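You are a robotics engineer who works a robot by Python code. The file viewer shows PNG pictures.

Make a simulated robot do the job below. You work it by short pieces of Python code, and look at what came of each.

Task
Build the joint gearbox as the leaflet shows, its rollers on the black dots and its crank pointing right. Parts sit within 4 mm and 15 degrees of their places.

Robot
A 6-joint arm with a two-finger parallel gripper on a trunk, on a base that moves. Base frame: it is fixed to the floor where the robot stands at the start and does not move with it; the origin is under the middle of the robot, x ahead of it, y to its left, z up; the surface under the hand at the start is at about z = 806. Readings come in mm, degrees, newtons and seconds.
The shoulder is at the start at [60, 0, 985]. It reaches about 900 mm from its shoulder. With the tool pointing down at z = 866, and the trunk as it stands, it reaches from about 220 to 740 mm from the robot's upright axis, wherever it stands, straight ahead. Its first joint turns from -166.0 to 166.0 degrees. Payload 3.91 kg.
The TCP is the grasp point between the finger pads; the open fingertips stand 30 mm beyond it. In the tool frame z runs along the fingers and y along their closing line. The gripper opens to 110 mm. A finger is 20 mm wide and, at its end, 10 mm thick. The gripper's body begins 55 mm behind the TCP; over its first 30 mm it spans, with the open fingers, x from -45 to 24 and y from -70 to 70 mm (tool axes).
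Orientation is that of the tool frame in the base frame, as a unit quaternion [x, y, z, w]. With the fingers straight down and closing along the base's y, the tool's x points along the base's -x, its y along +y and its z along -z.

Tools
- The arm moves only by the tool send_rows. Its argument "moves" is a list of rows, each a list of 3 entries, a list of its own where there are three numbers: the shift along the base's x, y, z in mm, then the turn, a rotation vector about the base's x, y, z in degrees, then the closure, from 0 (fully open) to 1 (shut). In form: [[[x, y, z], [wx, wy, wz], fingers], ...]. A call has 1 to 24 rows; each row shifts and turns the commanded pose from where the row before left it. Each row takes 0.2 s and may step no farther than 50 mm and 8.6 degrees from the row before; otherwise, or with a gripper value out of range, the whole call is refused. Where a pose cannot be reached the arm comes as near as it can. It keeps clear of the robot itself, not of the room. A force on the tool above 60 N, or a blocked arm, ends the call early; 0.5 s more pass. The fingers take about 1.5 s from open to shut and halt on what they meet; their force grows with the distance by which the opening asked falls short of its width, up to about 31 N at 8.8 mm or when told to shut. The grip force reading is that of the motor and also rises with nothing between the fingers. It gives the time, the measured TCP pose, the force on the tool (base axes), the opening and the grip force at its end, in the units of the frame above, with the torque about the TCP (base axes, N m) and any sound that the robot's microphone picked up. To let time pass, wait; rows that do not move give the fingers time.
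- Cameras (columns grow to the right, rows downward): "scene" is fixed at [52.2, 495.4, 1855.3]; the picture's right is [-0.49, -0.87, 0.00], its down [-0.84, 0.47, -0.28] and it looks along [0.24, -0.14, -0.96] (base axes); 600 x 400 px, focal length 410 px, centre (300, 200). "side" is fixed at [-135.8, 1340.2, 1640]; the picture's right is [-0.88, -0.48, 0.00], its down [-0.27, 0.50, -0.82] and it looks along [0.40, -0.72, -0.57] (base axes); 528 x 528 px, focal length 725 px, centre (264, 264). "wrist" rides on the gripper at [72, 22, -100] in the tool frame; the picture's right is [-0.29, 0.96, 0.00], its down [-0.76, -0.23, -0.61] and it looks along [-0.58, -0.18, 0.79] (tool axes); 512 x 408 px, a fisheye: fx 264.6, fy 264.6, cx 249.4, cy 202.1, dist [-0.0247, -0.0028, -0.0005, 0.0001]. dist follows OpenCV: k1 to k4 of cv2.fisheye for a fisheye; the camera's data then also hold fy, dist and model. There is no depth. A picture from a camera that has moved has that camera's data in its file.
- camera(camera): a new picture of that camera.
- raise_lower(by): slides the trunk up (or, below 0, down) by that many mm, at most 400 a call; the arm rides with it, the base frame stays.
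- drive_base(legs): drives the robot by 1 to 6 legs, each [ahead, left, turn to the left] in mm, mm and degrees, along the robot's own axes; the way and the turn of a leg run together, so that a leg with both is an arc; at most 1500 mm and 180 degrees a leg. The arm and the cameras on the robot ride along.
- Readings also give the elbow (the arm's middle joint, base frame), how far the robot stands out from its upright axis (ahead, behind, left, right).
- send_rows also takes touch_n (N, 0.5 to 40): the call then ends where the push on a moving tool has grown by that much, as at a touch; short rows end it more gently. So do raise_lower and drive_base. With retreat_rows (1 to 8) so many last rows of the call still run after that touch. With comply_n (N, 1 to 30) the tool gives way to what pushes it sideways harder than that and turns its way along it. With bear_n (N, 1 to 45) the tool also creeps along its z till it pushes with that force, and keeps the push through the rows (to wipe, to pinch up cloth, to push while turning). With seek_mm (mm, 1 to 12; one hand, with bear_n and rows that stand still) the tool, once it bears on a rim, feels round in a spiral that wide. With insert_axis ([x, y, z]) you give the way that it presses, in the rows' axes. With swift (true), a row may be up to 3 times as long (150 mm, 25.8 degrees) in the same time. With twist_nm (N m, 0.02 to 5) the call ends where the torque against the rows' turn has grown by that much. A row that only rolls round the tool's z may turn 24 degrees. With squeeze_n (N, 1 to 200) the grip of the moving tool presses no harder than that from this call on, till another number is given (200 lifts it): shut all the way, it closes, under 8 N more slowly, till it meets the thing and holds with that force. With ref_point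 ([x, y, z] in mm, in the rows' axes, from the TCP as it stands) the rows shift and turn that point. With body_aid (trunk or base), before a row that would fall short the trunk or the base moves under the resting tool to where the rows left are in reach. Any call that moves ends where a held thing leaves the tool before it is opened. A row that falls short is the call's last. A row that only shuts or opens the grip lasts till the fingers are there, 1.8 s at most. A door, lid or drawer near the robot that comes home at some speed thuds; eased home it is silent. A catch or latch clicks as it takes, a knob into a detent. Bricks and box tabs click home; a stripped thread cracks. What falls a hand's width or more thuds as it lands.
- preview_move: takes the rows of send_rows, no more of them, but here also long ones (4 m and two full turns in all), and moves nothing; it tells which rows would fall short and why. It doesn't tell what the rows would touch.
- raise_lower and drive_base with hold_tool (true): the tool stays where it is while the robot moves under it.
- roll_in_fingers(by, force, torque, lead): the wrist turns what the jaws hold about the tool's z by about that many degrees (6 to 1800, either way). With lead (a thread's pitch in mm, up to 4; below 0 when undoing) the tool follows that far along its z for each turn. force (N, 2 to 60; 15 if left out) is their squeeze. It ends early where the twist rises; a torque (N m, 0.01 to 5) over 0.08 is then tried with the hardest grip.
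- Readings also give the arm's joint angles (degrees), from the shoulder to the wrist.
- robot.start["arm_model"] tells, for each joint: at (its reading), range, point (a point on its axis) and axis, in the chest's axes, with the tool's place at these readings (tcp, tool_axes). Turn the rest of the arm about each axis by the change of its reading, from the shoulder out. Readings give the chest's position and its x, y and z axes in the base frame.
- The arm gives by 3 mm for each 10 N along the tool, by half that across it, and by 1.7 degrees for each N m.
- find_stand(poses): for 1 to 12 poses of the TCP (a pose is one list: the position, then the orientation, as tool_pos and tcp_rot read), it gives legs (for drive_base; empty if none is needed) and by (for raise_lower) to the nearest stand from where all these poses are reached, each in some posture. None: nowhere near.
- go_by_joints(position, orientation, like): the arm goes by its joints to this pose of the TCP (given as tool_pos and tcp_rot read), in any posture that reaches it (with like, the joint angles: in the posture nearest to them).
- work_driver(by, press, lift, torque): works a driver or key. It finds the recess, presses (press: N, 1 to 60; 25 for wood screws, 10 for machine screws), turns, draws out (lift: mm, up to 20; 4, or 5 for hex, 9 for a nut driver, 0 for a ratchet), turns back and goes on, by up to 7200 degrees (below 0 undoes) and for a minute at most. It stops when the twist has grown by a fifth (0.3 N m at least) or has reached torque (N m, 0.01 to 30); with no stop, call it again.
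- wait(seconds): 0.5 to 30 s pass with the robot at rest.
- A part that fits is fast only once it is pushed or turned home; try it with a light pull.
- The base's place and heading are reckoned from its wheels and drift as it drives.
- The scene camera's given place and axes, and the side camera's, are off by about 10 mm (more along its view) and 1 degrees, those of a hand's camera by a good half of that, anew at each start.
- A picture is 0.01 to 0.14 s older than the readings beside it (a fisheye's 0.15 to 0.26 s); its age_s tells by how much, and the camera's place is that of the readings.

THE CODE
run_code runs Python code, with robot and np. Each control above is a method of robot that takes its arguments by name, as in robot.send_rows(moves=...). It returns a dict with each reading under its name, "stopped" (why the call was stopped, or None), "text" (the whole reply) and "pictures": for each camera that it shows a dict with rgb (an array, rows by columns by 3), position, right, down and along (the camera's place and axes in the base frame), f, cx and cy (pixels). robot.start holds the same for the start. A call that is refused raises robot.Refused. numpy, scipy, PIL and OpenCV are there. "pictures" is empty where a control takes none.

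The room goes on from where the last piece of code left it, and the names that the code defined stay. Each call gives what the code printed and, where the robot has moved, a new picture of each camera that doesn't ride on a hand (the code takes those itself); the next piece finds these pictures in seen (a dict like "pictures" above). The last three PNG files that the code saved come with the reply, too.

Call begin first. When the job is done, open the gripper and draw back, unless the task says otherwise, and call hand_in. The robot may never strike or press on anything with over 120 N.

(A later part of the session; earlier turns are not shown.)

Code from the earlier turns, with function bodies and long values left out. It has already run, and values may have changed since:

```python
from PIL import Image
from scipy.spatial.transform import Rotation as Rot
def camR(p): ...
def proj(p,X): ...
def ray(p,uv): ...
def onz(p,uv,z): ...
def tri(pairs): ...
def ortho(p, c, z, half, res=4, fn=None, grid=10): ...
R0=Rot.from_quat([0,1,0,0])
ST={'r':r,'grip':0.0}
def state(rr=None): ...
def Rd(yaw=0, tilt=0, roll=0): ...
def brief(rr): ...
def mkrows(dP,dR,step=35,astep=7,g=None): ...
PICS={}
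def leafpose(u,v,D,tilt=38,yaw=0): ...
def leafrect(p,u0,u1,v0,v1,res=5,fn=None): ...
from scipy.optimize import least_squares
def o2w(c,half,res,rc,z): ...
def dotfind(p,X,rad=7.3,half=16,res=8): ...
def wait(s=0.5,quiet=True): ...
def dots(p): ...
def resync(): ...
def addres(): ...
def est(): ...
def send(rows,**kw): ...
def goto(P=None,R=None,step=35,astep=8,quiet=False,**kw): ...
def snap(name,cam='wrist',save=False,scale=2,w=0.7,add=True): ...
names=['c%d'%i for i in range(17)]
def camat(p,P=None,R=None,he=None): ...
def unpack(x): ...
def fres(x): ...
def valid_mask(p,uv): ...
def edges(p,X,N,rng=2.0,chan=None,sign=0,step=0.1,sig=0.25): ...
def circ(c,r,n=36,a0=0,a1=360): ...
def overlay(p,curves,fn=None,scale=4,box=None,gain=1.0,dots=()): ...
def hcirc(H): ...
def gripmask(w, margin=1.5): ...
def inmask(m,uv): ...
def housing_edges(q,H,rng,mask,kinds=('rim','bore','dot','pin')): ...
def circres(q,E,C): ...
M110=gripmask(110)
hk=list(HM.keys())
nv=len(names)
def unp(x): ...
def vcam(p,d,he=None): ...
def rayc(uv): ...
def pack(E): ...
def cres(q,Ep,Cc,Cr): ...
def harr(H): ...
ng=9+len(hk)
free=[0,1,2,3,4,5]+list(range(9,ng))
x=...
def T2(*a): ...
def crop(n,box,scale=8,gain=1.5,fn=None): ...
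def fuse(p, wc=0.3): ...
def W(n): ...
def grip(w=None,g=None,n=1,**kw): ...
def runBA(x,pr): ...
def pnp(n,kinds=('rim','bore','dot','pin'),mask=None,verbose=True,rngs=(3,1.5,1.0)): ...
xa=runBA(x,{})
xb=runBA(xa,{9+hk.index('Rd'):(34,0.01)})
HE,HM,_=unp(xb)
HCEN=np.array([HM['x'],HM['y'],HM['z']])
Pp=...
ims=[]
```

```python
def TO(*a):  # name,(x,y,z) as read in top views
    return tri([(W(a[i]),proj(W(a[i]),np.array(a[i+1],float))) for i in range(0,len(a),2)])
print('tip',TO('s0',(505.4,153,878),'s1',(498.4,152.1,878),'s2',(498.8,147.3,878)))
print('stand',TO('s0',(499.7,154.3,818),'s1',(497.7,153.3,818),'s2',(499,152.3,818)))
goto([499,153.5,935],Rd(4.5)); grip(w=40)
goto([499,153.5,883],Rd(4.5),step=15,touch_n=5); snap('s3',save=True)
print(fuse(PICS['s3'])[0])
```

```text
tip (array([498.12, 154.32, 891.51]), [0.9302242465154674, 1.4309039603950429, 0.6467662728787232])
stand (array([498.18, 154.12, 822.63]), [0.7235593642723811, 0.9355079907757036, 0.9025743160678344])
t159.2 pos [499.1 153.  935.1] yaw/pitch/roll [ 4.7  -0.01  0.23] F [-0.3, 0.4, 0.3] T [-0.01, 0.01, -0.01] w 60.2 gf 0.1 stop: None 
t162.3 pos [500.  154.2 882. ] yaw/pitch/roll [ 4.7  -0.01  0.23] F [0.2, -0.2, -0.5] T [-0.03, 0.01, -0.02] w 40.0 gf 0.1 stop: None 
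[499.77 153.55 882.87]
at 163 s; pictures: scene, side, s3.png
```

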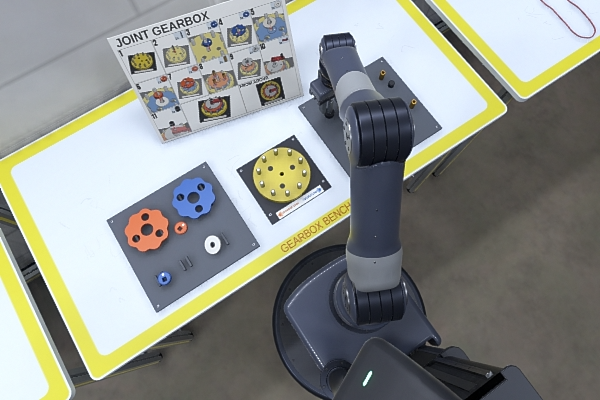

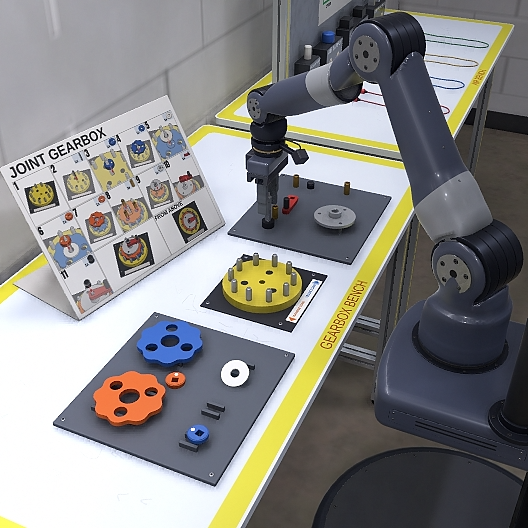

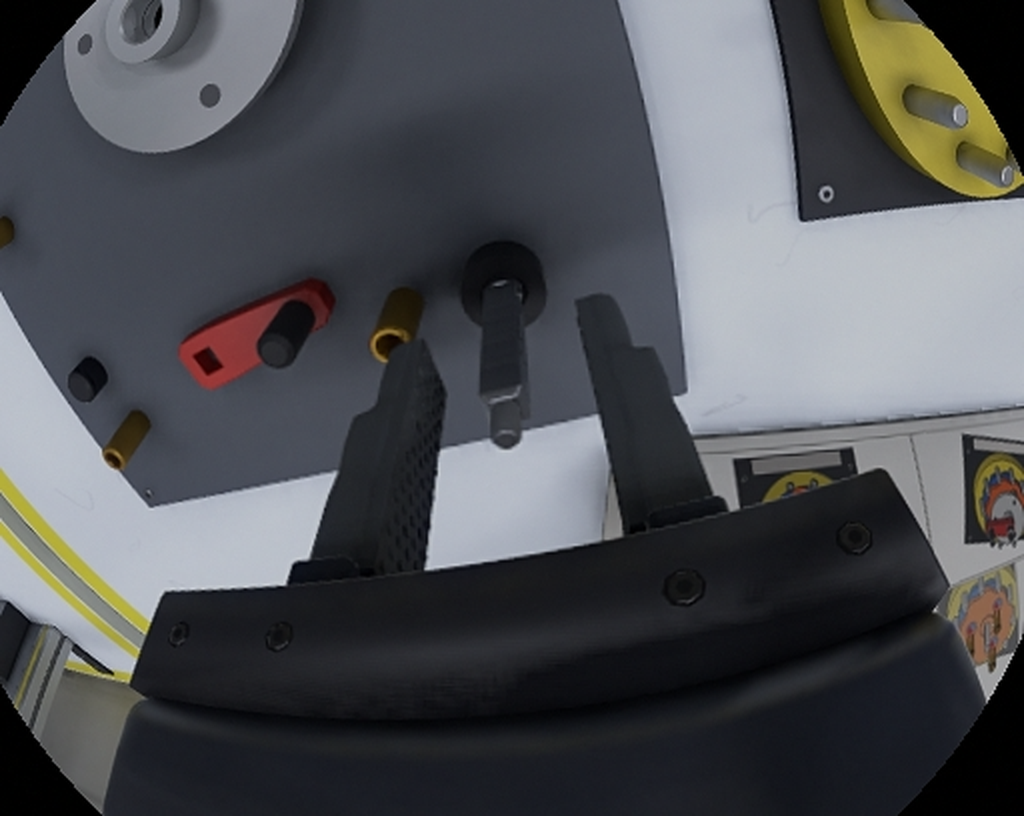

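```python
def TC(n): return camat(PICS[n],np.zeros(3),R0)   # hand-fixed view: axes as base at yaw 0, origin at the TCP
def px2(u,v): return np.array([u,v])/2-0.25
P,R=fuse(PICS['s3'])
print('tip',onz(W('s3'),px2(507,437),891.5)-P,'stand',onz(W('s3'),px2(503.5,289),822.6)-P)
goto(np.array(est()[0])+[-1,0.5,0],quiet=True)
rr=grip(g=1.0,squeeze_n=200); brief(rr); wait(0.5,False)
snap('s4')
goto(est()[0]+[0,0,30],step=5); snap('s5',save=True)
crop('s5',(215,120,295,240),9,fn='o.png');
```

```text
tip [-1.58  0.07  8.63] stand [ -3.48   0.15 -60.27]
t165.1 pos [498.6 153.6 881.4] yaw/pitch/roll [ 4.7  -0.    0.11] F [0.6, -1.2, 0.6] T [-0.07, -0.05, 0.01] w 9.3 gf 31.2 stop: None 
t165.6 pos [498.6 153.7 881.4] yaw/pitch/roll [ 4.7  -0.    0.11] F [1.3, -0.4, -0.2] T [-0.07, -0.05, 0.03] w 9.3 gf 31.0 stop: None 
t167.8 pos [499.8 154.8 913.3] yaw/pitch/roll [ 4.7  -0.01  0.23] F [0.3, 0.0, -1.4] T [-0.01, -0.01, 0.01] w 9.3 gf 30.7 stop: None
at 169 s; pictures: scene, side, s5.png, o.png
```

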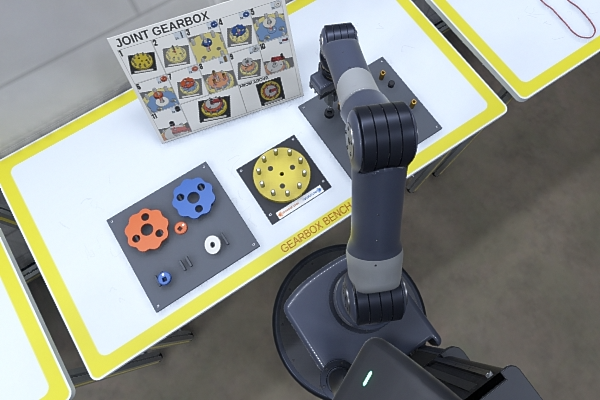

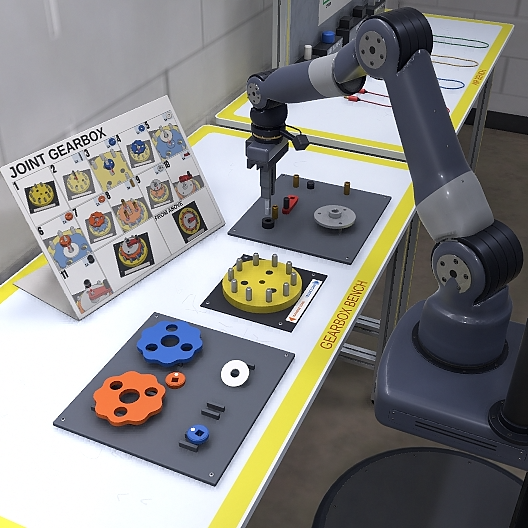

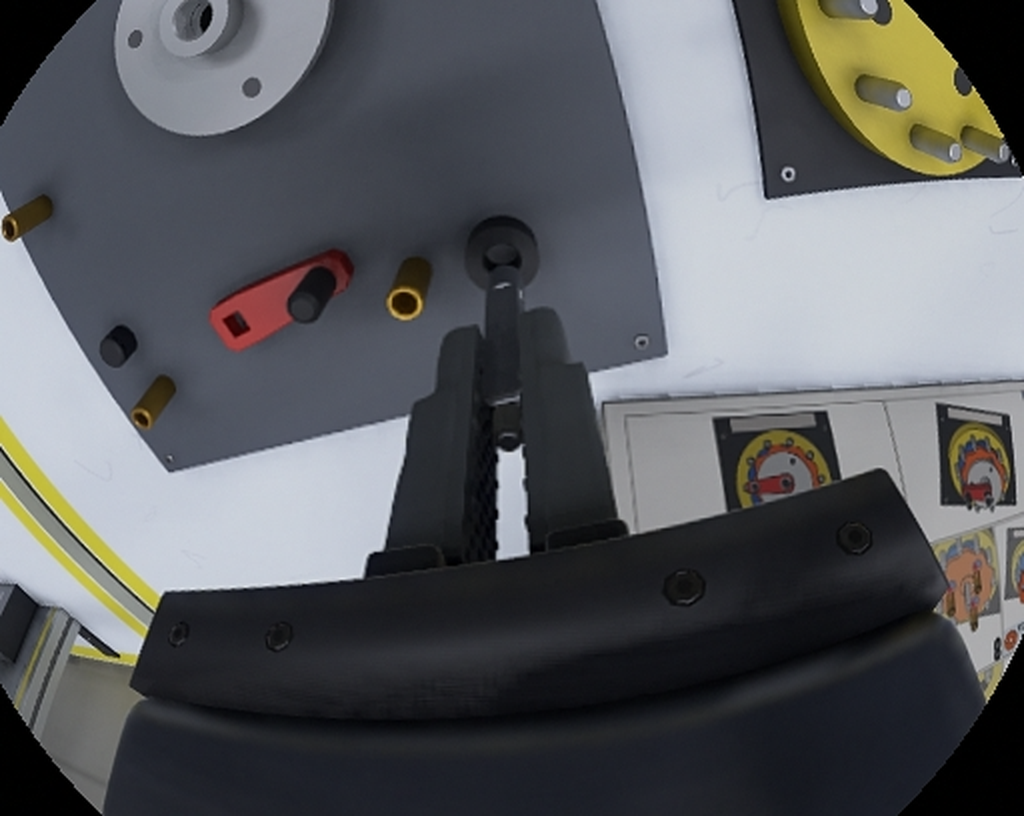

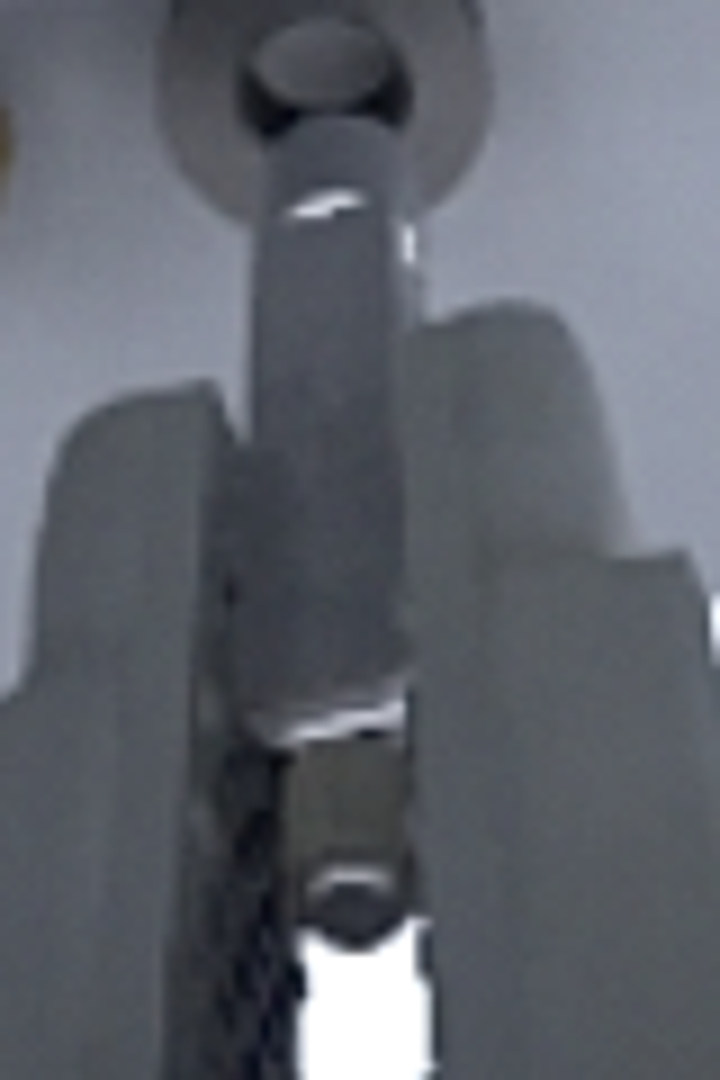

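```python
def fitcircle(q,c,r,chan=None,sign=0,rngs=(2.5,1.2),n=48,a0=0,a1=360,mask=None,fixr=False,minpk=5,ret=False):
    c=np.array(c,float)
    for rng in rngs:
        X,N=circ(c,r,n,a0,a1); uv,pk,ok,so=edges(q,X,N,rng,chan,sign); ok&=pk>minpk
        if mask is not None: ok&=~inmask(mask,uv)
        Q=onz(q,uv[ok],c[2])[:,:2]
        f=lambda y: np.linalg.norm(Q-y[:2],axis=1)-(r if fixr else y[2])
        s=least_squares(f,np.r_[c[:2],r],loss='cauchy',f_scale=0.2); c[:2]=s.x[:2]; r=r if fixr else s.x[2]
    if ret: return c,r,uv[ok]
    return c,r,int(ok.sum()),round(float(np.median(np.abs(s.fun))),2)
def rel(n,X):
    p=PICS[n]; P,R=(p['VP'],p['VR']) if 'VP' in p else fuse(p); return (R*R0.inv()).inv().apply(np.array(X)-P)
for n in('s0','s2','s5'):
    print(n,fitcircle(W(n),(498,154,822.3),14,[.33,.33,.33],1,a0=-100 if n!='s2' else -170,a1=100 if n!='s2' else 10))
c4=fitcircle(W('s4'),(497,154,822.3),14,[.33,.33,.33],1,a0=-110,a1=110,mask=gripmask(9.3)); print(c4,rel('s4',c4[0]),fuse(PICS['s4'])[0])
goto([498,154,960],quiet=True)
goto([404,357,960],Rd(4.43),quiet=True)
goto([404,357,925],Rd(4.43)); snap('s6'); pnp('s6')
crop('s6',(220,100,290,190),11,gain=1.2,fn='o.png');
```

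```text
s0 (array([498.21, 154.67, 822.3 ]), np.float64(14.072857463756362), 35, 0.08)
s2 (array([498.6, 153.8, 822.3]), np.float64(13.808226473550961), 33, 0.11)
s5 (array([497.59, 153.35, 822.3 ]), np.float64(14.065510497699288), 38, 0.09)
(array([498.28, 153.64, 822.3 ]), np.float64(13.971130150991433), 13, 0.14) [ -0.47  -0.65 -60.13] [498.73 154.21 882.43]
t172.5 pos [405.1 358.7 926.3] yaw/pitch/roll [ 4.7  -0.01  0.23] F [-0.8, -0.3, -1.0] T [0.02, 0.04, 0.01] w 9.3 gf 31.0 stop: None 
s6 pnp [404.77 358.33 925.86] [4.58 0.03 0.27] d [-0.22  0.62 -0.18  0.07  0.   -0.01] n 249 med 0.09
at 173 s; pictures: scene, side, o.png
```

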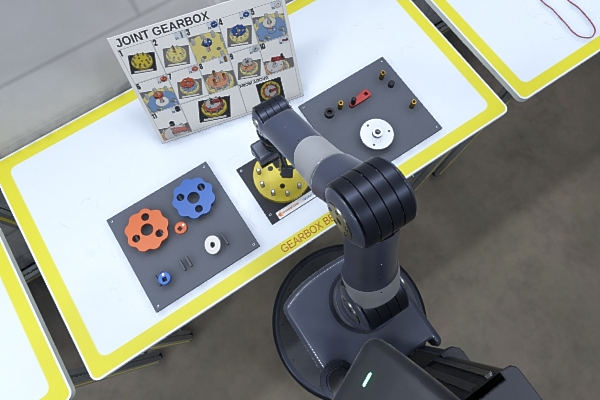

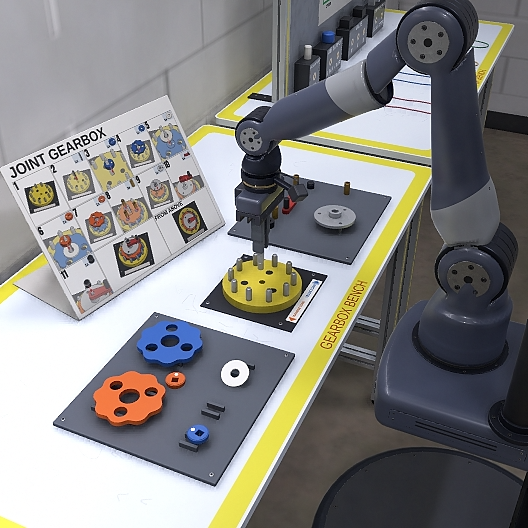

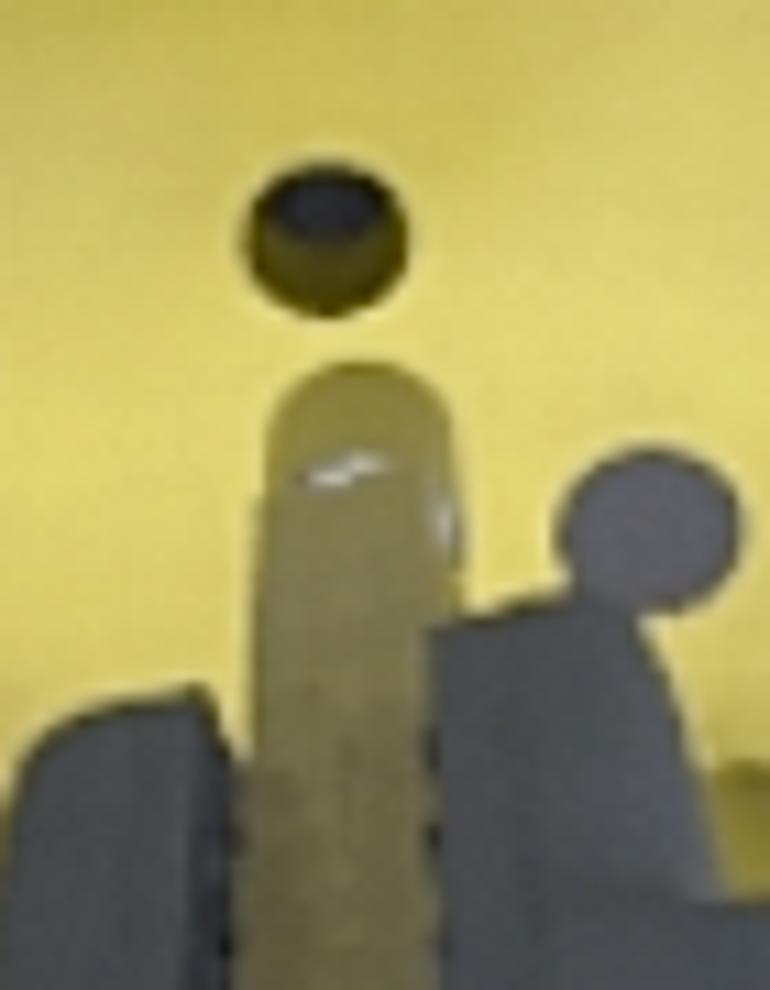

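```python
q=TC('s6')
for z in(-76,-74):
    print(z,fitcircle(q,(-0.5,0,z),5.5,[.4,.4,.2],1,rngs=(1.8,1.0),n=30,a0=80,a1=250))
c,r,uv=fitcircle(q,(-0.5,0,-75),5.5,[.4,.4,.2],1,rngs=(1.8,1.0),n=30,a0=80,a1=250,ret=True)
overlay(q,[circ(c,r)[0]],'o.png',14,dots=uv)
def ypr(R): return (R*R0.inv()).as_euler('ZYX',degrees=True)
def servo(off,target,yaw,tol=0.35,n=6,kinds=('rim','bore','dot','pin'),mask=None,name='t',Rt=None,ztol=1.5):
    # bring the hand-fixed point off (yaw-0 axes) to target, by the housing fix
    Rt=Rd(yaw) if Rt is None else Rt
    for i in range(n):
        snap(name); P,R=pnp(name,kinds,mask,verbose=False)
        X=P+(R*R0.inv()).apply(off); e=np.array(target)-X; er=np.degrees((Rt*R.inv()).as_rotvec())
        print(' servo err',e,'rot',er)
        if np.linalg.norm(e[:2])<tol and abs(e[2])<ztol and np.abs(er).max()<0.45: break
        if i==n-1: break
        if np.abs(er).max()<0.3: er=er*0
        dP=np.array(target)-(P+(Rot.from_rotvec(np.radians(er))*R*R0.inv()).apply(off))
        if np.linalg.norm(dP)<1.5:
            send([[[0,0,3],[0,0,0],ST['grip']],[dP+[0,0,-3],er,ST['grip']]])
        else: send(mkrows(dP,Rot.from_rotvec(np.radians(er)),10,4))
    return P,R,e
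foot=np.array([c[0],c[1],-76.])
servo(foot,HCEN+[0,0,4],4.43); crop('t',(220,100,290,190),11,gain=1.2,fn='o2.png');
```

```text
-76 (array([  0.76,  -0.38, -76.  ]), np.float64(6.009753181220079), 30, 0.06)
-74 (array([ -0.12,  -0.14, -74.  ]), np.float64(5.937603856740196), 30, 0.05)
 servo err [ -2.99  -1.58 -25.54] rot [-0.27 -0.05 -0.15]
 servo err [ 0.07  0.38 -0.22] rot [-0.31 -0.06 -0.13]
 servo err [-0.87  0.68  0.24] rot [ 0.29 -0.09  0.22]
 servo err [ 0.47 -0.28  1.28] rot [ 0.29 -0.05  0.25]
 servo err [ 0.14 -0.25 -0.92] rot [ 0.26 -0.03  0.25]
at 180 s; pictures: scene, side, o.png, o2.png
```

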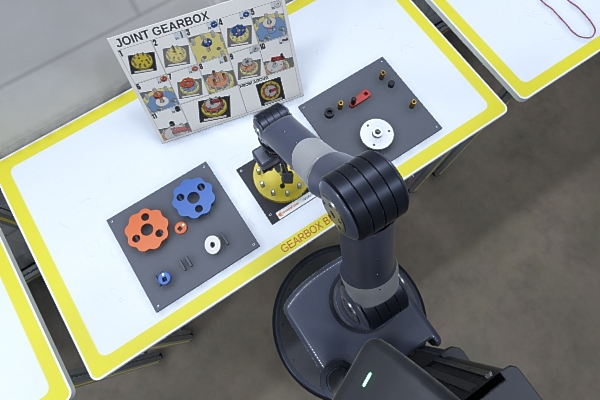

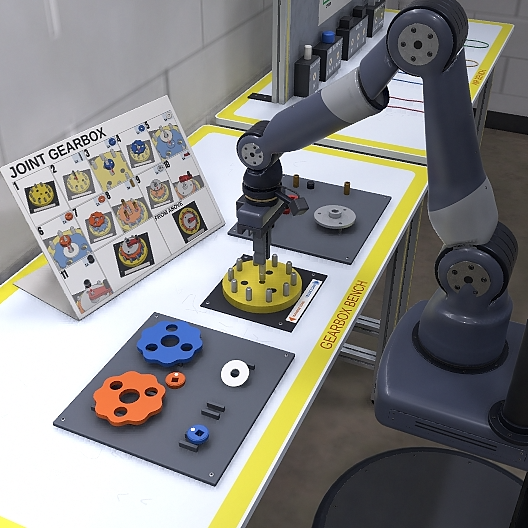

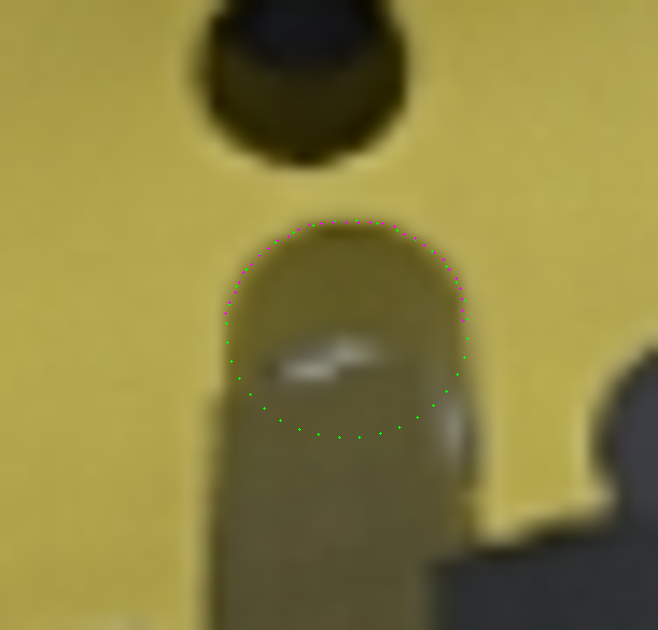

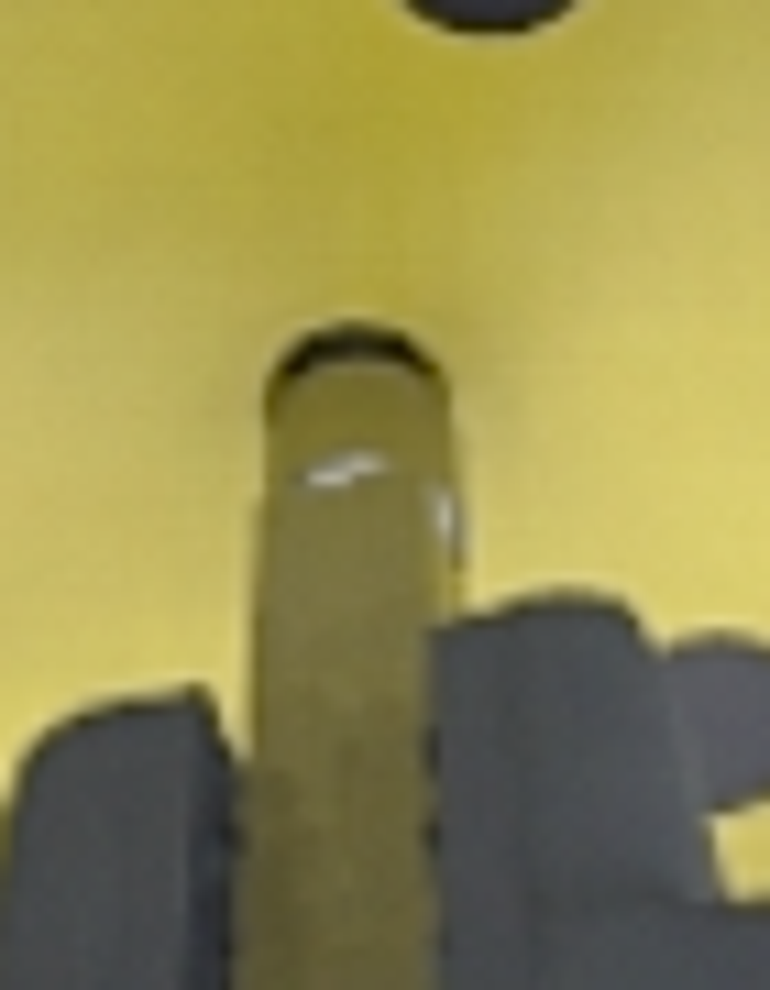

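```python
def down(d,step=0.7,touch=4,lat=(0,0),**kw):
    n=int(np.ceil(d/step)); rows=[[[0,0,-d/n],[0,0,0],ST['grip']] for i in range(n)]
    rows[0]=[[lat[0],lat[1],-d/n],[0,0,0],ST['grip']]
    while rows:
        rr=send(rows[:24],touch_n=touch,**kw); rows=rows[24:]
        if rr['stopped']: break
    brief(rr)
    for l in rr['text'].split('\n'):
        if any(k in l for k in('sound','heard','click','thud','microphone')): print('   >>',l)
    return rr
def where(off,name='t',**kw):
    snap(name); P,R=pnp(name,verbose=False,**kw); X=P+(R*R0.inv()).apply(off)
    print('  point vs housing centre',X-HCEN,'ypr',ypr(R),'meanF',ST['r'].get('mean force'),'T',ST['r']['torque'],'w',ST['r']['grip_width']); return X-HCEN
foot=np.array([-0.1,-0.2,-76.])
down(11,lat=(0.5,-0.2)); where(foot); crop('t',(220,100,290,190),11,gain=1.2,fn='o2.png');
```

```text
t183.4 pos [402.  358.3 889.4] yaw/pitch/roll [ 4.24  0.24 -0.34] F [-0.1, 1.0, -1.5] T [0.01, -0.01, 0.0] w 9.3 gf 31.4 stop: None 
  point vs housing centre [ 0.22 -0.08 -6.25] ypr [ 4.2   0.12 -0.31] meanF [0.05, 0.12, -0.76] T [-0.02, 0.0, -0.01] w 9.3
at 184 s; pictures: scene, side, o2.png
```

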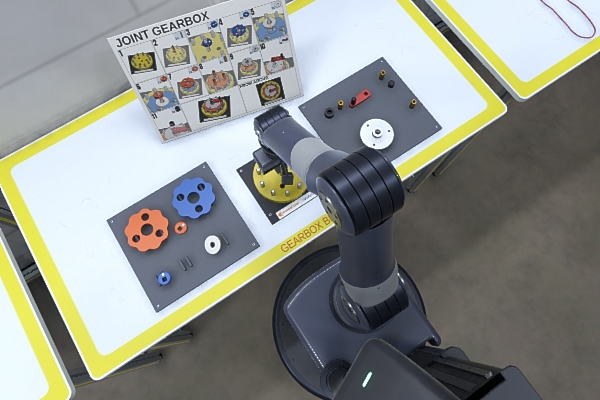

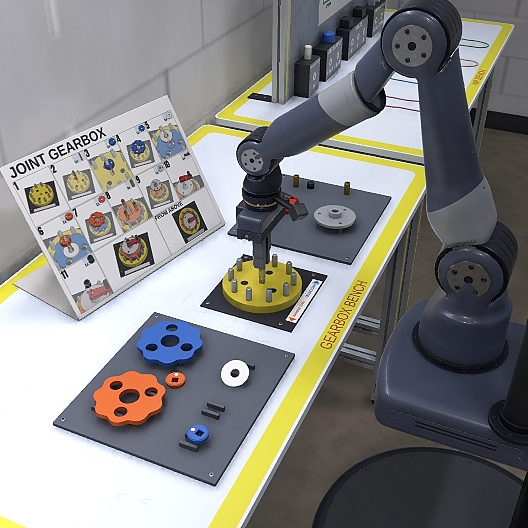

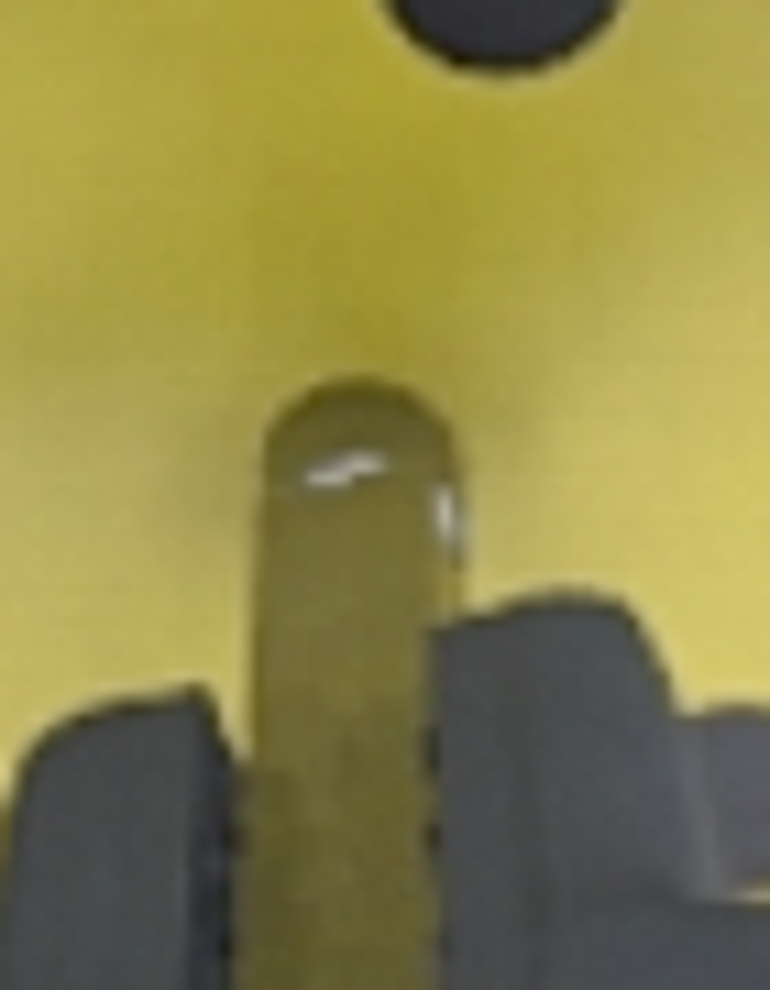

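```python
rr=down(14,touch=6); print(rr['text']); where(foot); crop('t',(220,100,290,190),11,gain=1.2,fn='o2.png');
```

```text
t188.7 pos [402.2 356.8 879.9] yaw/pitch/roll [ 4.13  0.12 -0.22] F [0.4, 0.8, -0.5] T [0.1, -0.06, 0.01] w 9.3 gf 31.0 stop: stopped in row 20: the force on the tool changed by as much as was asked; the commanded pose now lies on the row's line, as far along as the tool got 
clock: 188.7
tool_pos: [402.2, 356.8, 879.9]
tcp_rot: [-0.036, 0.999, -0.002, -0.001]
contact_force: [0.4, 0.8, -0.5]
torque: [0.1, -0.06, 0.01]
grip_width: 9.3
finger_force: 31.0
joint angles: [1.5, 27.5, 0.0, 102.1, -0.2, 50.5, -1.1]
elbow: [163.4, 345.2, 1319.5]
joints allow a turn about the tool's z of: [170.0, -170.0]
trunk travel left (down, up): [-425.0, 165.0]
robot x, y, heading: [-36.1, 335.3, 4.5]
stands out: [488.0, 296.0, 296.0, 296.0]
chest position: [-38.6, 334.5, 983.5]
chest axes: [[0.997, 0.0775, -0.0006], [-0.0775, 0.997, -0.0005], [0.0006, 0.0006, 1.0]]
stopped in row 20: the force on the tool changed by as much as was asked; the commanded pose now lies on the row's line, as far along as the tool got
  point vs housing centre [  0.23  -0.59 -17.15] ypr [ 4.15  0.06 -0.16] meanF [0.21, 1.24, -0.58] T [0.1, -0.04, -0.02] w 9.3
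at 189 s; pictures: scene, side, o2.png
```

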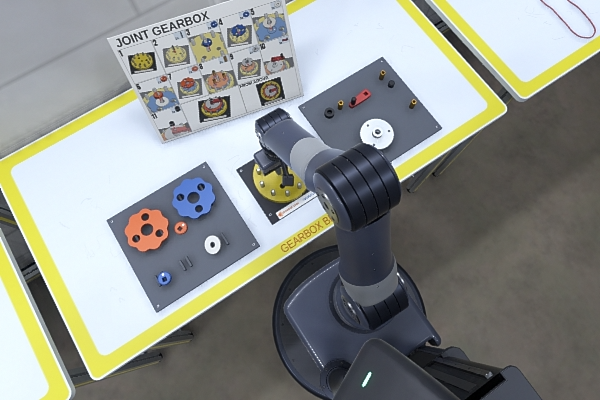

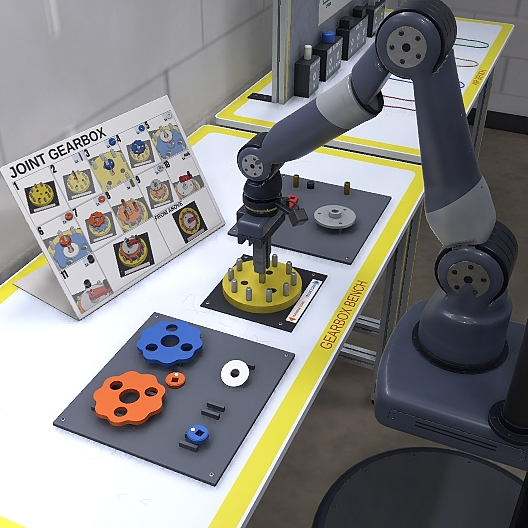

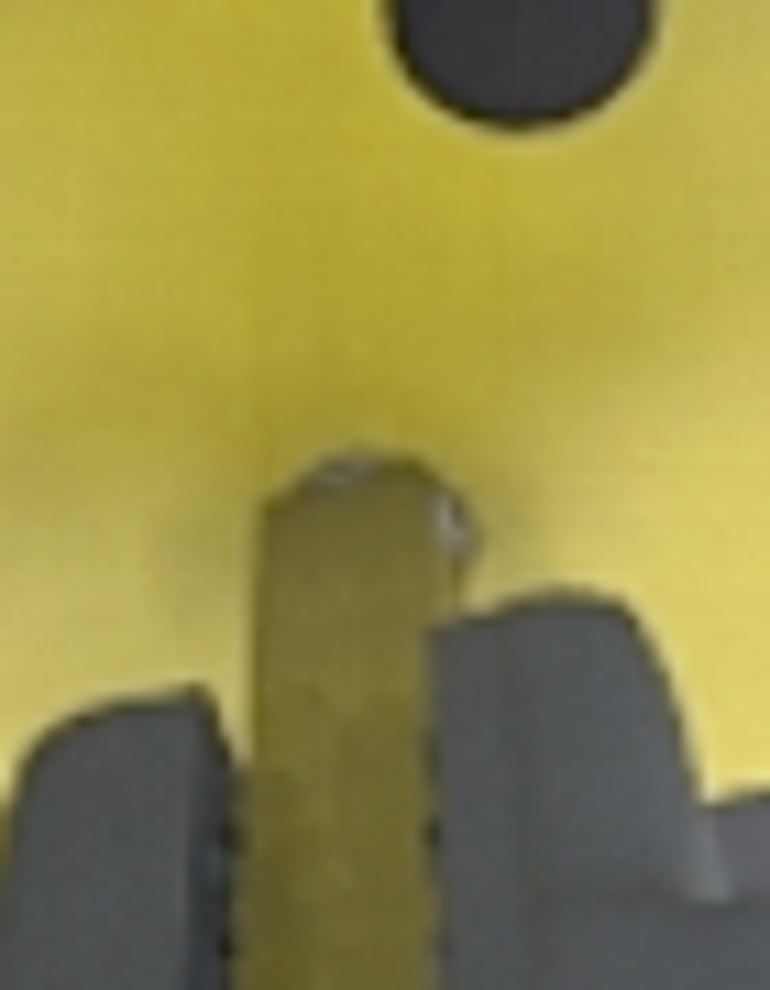

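```python
brief(grip(w=36)); goto(est()[0]+[0,0,55],step=15)
grip(w=60)
snap('a0'); pnp('a0')
goto([402,357,935],Rd(-85.6)); snap('a1'); pnp('a1')
goto([420,357,935],Rd(4.4,-22)); snap('a2'); pnp('a2')
ims=[ortho(W(n),HCEN[:2],876,22,14) for n in('a0','a1','a2')]
Image.fromarray(np.hstack(ims)).save('o.png')
```

```text
t190.2 pos [401.8 356.6 878.3] yaw/pitch/roll [ 4.13  0.12 -0.22] F [-1.1, -0.1, -0.5] T [-0.03, 0.01, 0.0] w 36.3 gf 0.1 stop: None 
t191.4 pos [400.  356.8 933.8] yaw/pitch/roll [ 4.13  0.24 -0.22] F [0.5, 0.4, 0.1] T [-0.01, -0.01, -0.05] w 36.3 gf 0.0 stop: None 
a0 pnp [400.89 356.84 933.72] [ 4.17  0.13 -0.17] d [ 0.21  0.41 -0.12  0.02 -0.08  0.02] n 250 med 0.11
t195.6 pos [401.5 356.5 933.6] yaw/pitch/roll [-85.7   0.    0. ] F [0.9, -0.2, 0.5] T [-0.01, 0.02, -0.02] w 60.6 gf 0.1 stop: None 
a1 pnp [401.79 356.84 933.88] [-85.61  -0.01  -0.09] d [-0.05 -0.31 -0.02  0.01  0.05 -0.01] n 254 med 0.11
t199.2 pos [419.6 358.4 933.7] yaw/pitch/roll [ 4.49 21.69  0.28] F [0.1, -0.4, -0.5] T [0.02, -0.01, 0.0] w 60.6 gf 0.1 stop: None 
a2 pnp [420.22 357.38 933.78] [ 4.45 21.71  0.17] d [ 0.24  0.05 -0.17  0.03 -0.03  0.01] n 256 med 0.11
at 200 s; pictures: scene, side, o.png
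```

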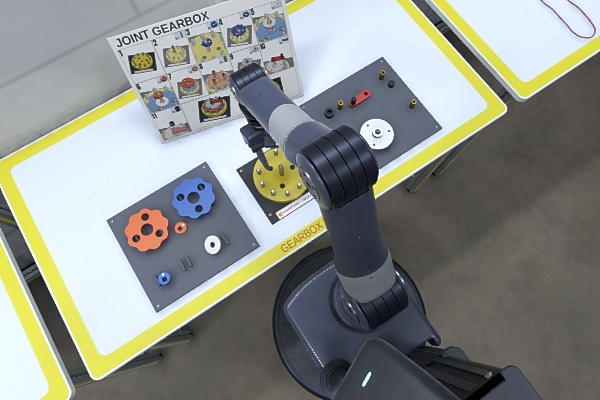

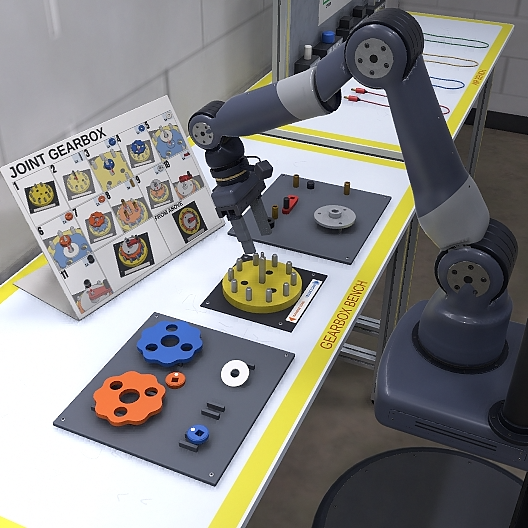

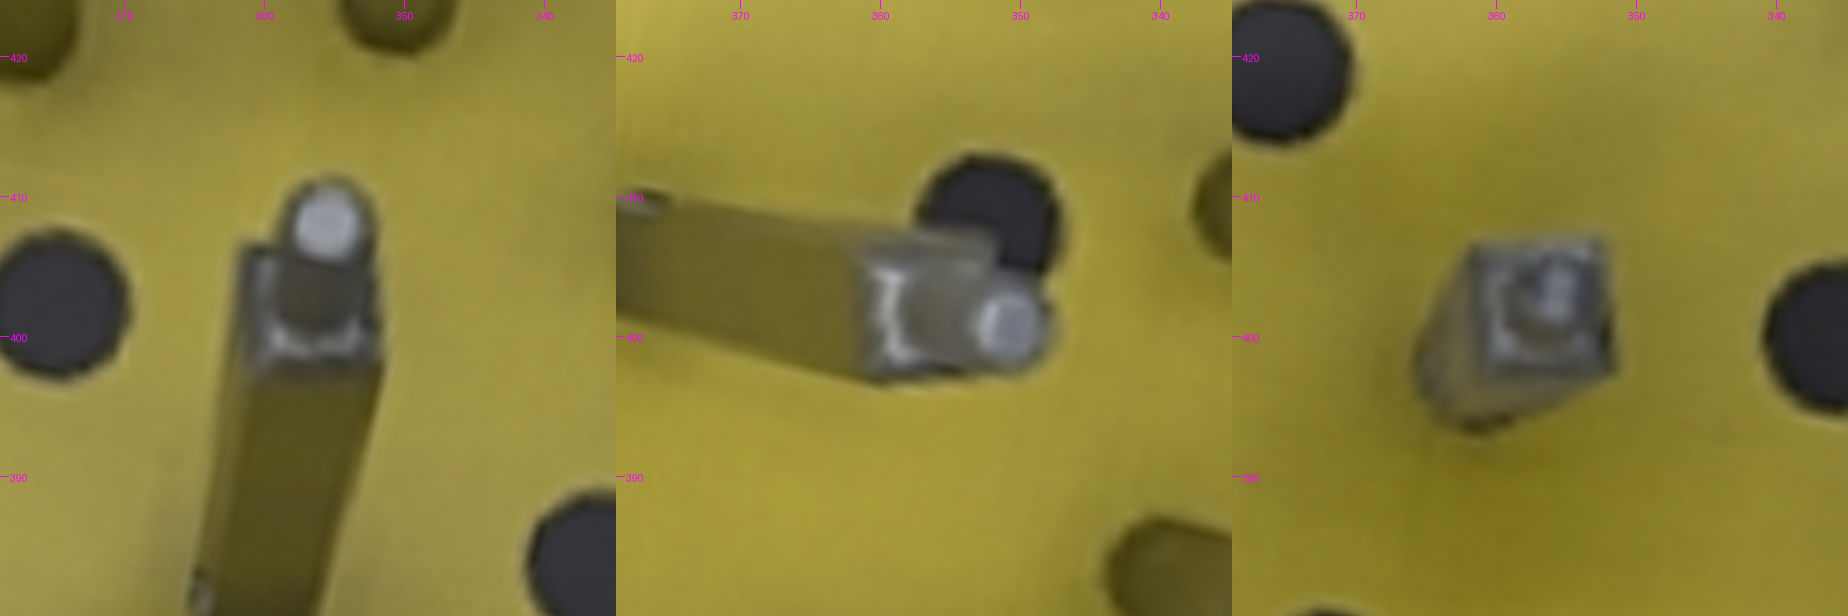

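```python
SHT,_=TO('a0',(408.2,355.5,876),'a1',(400.84,350.95,876),'a2',(403.2,355.9,876)); print(SHT,_,SHT-HCEN)
goto([402,420,950],Rd(4.4),quiet=True)
goto([302,741,920],Rd(4.4),quiet=True); grip(w=70)
goto([302,741,880],Rd(4.4)); snap('b0')
goto([302,741,880],Rd(94.4)); snap('b1')
goto([302,741,880],Rd(-70)); snap('b2')
ims=[ortho(W(n),(302,741),826,26,12) for n in('b0','b1','b2')]
Image.fromarray(np.clip(np.hstack(ims)*1.4,0,255).astype(np.uint8)).save('o.png')
```

```text
[402.01 356.94 887.34] [0.3823302537979824, 0.09975081170369397, 0.2919544371764263] [-0.04  0.06 67.02]
t205.0 pos [300.7 741.  879. ] yaw/pitch/roll [4.59 0.   0.  ] F [0.4, 0.5, -0.7] T [0.01, 0.02, 0.02] w 70.6 gf 0.0 stop: None 
t208.5 pos [300.8 741.2 877.9] yaw/pitch/roll [94.62  0.16  0.01] F [-0.2, -0.5, 0.2] T [-0.03, 0.0, -0.01] w 70.6 gf 0.1 stop: None 
t213.7 pos [301.9 741.  879.8] yaw/pitch/roll [-70.21  -0.32  -0.06] F [0.6, -0.6, -0.3] T [0.0, 0.0, 0.0] w 70.6 gf 0.0 stop: None
at 214 s; pictures: scene, side, o.png
```

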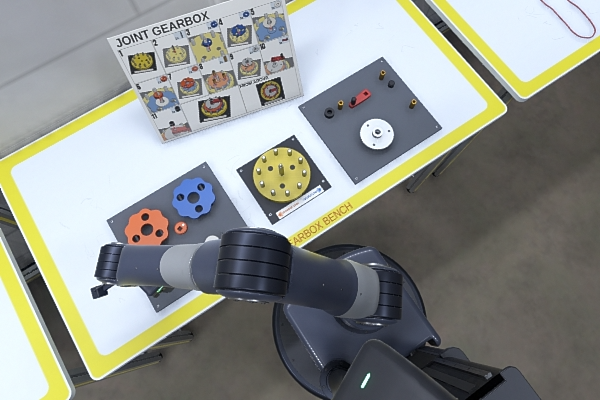

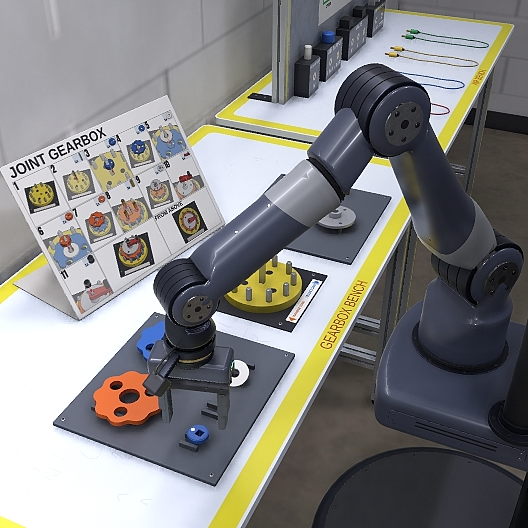

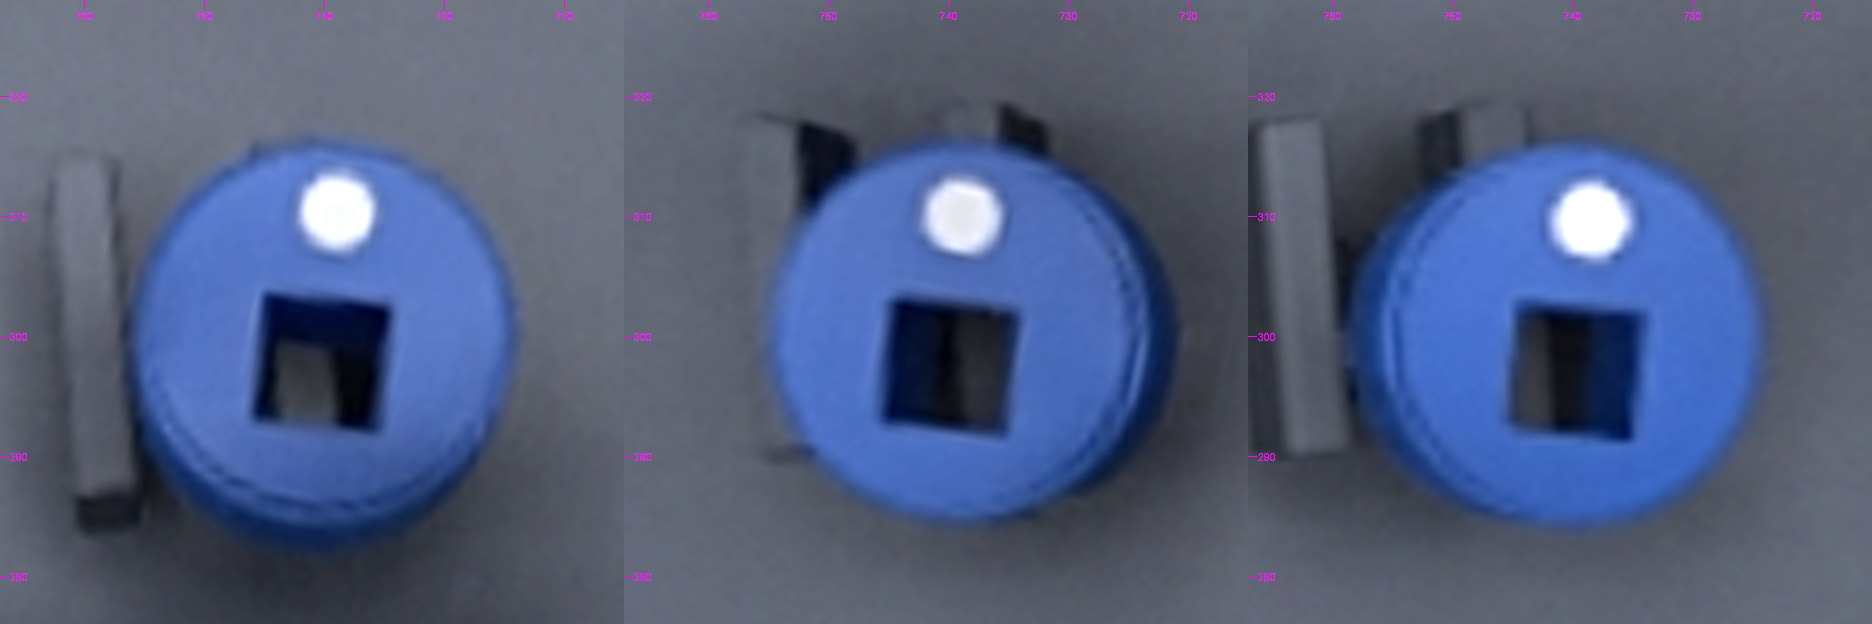

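```python
def sqpts(c,yaw,a,n=7,frac=0.72):
    X=[];N=[]
    for k in range(4):
        t=np.radians(yaw+90*k); nn=np.array([np.cos(t),np.sin(t),0]); tt=np.array([-nn[1],nn[0],0])
        for s in np.linspace(-frac,frac,n): X.append(np.array(c)+nn*a/2+tt*s*a/2); N.append(nn)
    return np.array(X),np.array(N)
def dirv(a): return np.array([np.cos(np.radians(a)),np.sin(np.radians(a)),0])
def cammodel(m):
    c=np.array([m['x'],m['y'],m['z']]); return c,c+dirv(m['yaw'])*m['dd']
def fitcam(qs,m,freek=('x','y','yaw'),rngs=(2,1.0,0.8),masks=None,verbose=True):
    m=dict(m)
    for rng in rngs:
        E=[]
        for i,q in enumerate(qs):
            c,d=cammodel(m); X,N=sqpts(c,m['yaw'],m['a']); uv,pk,ok,so=edges(q,X,N,rng,[.33,.33,.33],1); ok&=pk>8
            X2,N2=circ(d,m['rd'],16); uv2,pk2,ok2,so=edges(q,X2,N2,min(rng,1.6),[.33,.33,.33],-1); ok2&=pk2>8
            if masks: ok&=~inmask(masks[i],uv); ok2&=~inmask(masks[i],uv2)
            E.append((uv[ok],np.repeat(np.arange(4),7)[ok],uv2[ok2]))
        def f(y):
            mm=dict(m); mm.update(zip(freek,y)); c,d=cammodel(mm); rs=[]
            for q,(uv,k,uv2) in zip(qs,E):
                t=np.radians(mm['yaw']+90*k); Q=onz(q,uv,c[2])-c; rs.append(Q[:,0]*np.cos(t)+Q[:,1]*np.sin(t)-mm['a']/2)
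                rs.append(np.linalg.norm(onz(q,uv2,c[2])-d,axis=1)-mm['rd'])
            return np.concatenate(rs)
        s=least_squares(f,[m[k] for k in freek],loss='cauchy',f_scale=0.2); m.update(zip(freek,map(float,s.x)))
    if verbose: print({k:round(v,2) for k,v in m.items()},len(s.fun),round(np.median(np.abs(s.fun)),3))
    return m
BC=dict(x=297.6,y=740,z=826,yaw=-5.4,a=10.7,dd=12.5,rd=3.0)
BC=fitcam([W(n) for n in('b0','b1','b2')],BC,('x','y','z','yaw','a','dd','rd'))
for n in('b0','b1','b2'): fitcam([W(n)],BC,('x','y','yaw','a','dd'))
cc=np.array([BC['x'],BC['y'],0])+dirv(BC['yaw'])*3
gy=BC['yaw']+90
goto([cc[0],cc[1],880],Rd(gy)); grip(w=52)
goto([cc[0],cc[1],856],Rd(gy),step=8,touch_n=4); snap('b3',save=True)
m=fitcam([TC('b3')],dict(BC,x=0,y=3,z=BC['z']-fuse(PICS['b3'])[0][2],yaw=-90),('x','y','yaw','a','dd'))
```

```text
{'x': 297.43, 'y': 739.95, 'z': 826.29, 'yaw': -5.91, 'a': 10.56, 'dd': 12.47, 'rd': 3.05} 132 0.163
{'x': 297.61, 'y': 740.24, 'z': 826.29, 'yaw': -5.97, 'a': 10.54, 'dd': 12.6, 'rd': 3.05} 44 0.08
{'x': 297.45, 'y': 739.77, 'z': 826.29, 'yaw': -5.4, 'a': 10.55, 'dd': 12.49, 'rd': 3.05} 44 0.073
{'x': 297.03, 'y': 739.96, 'z': 826.29, 'yaw': -6.16, 'a': 10.55, 'dd': 12.62, 'rd': 3.05} 44 0.058
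t218.8 pos [299.4 740.1 878.6] yaw/pitch/roll [84.09  0.    0.  ] F [-0.5, -0.3, -0.3] T [0.0, 0.01, 0.0] w 70.6 gf 0.0 stop: None 
t220.8 pos [300.1 738.8 855.2] yaw/pitch/roll [84.09  0.09  0.08] F [0.3, 0.1, 0.3] T [-0.01, 0.03, -0.02] w 51.9 gf 0.1 stop: None 
{'x': 0.85, 'y': 2.77, 'z': np.float64(-29.06), 'yaw': -88.77, 'a': 10.68, 'dd': 12.58, 'rd': 3.05} 44 0.053
at 221 s; pictures: scene, side, b3.png
```

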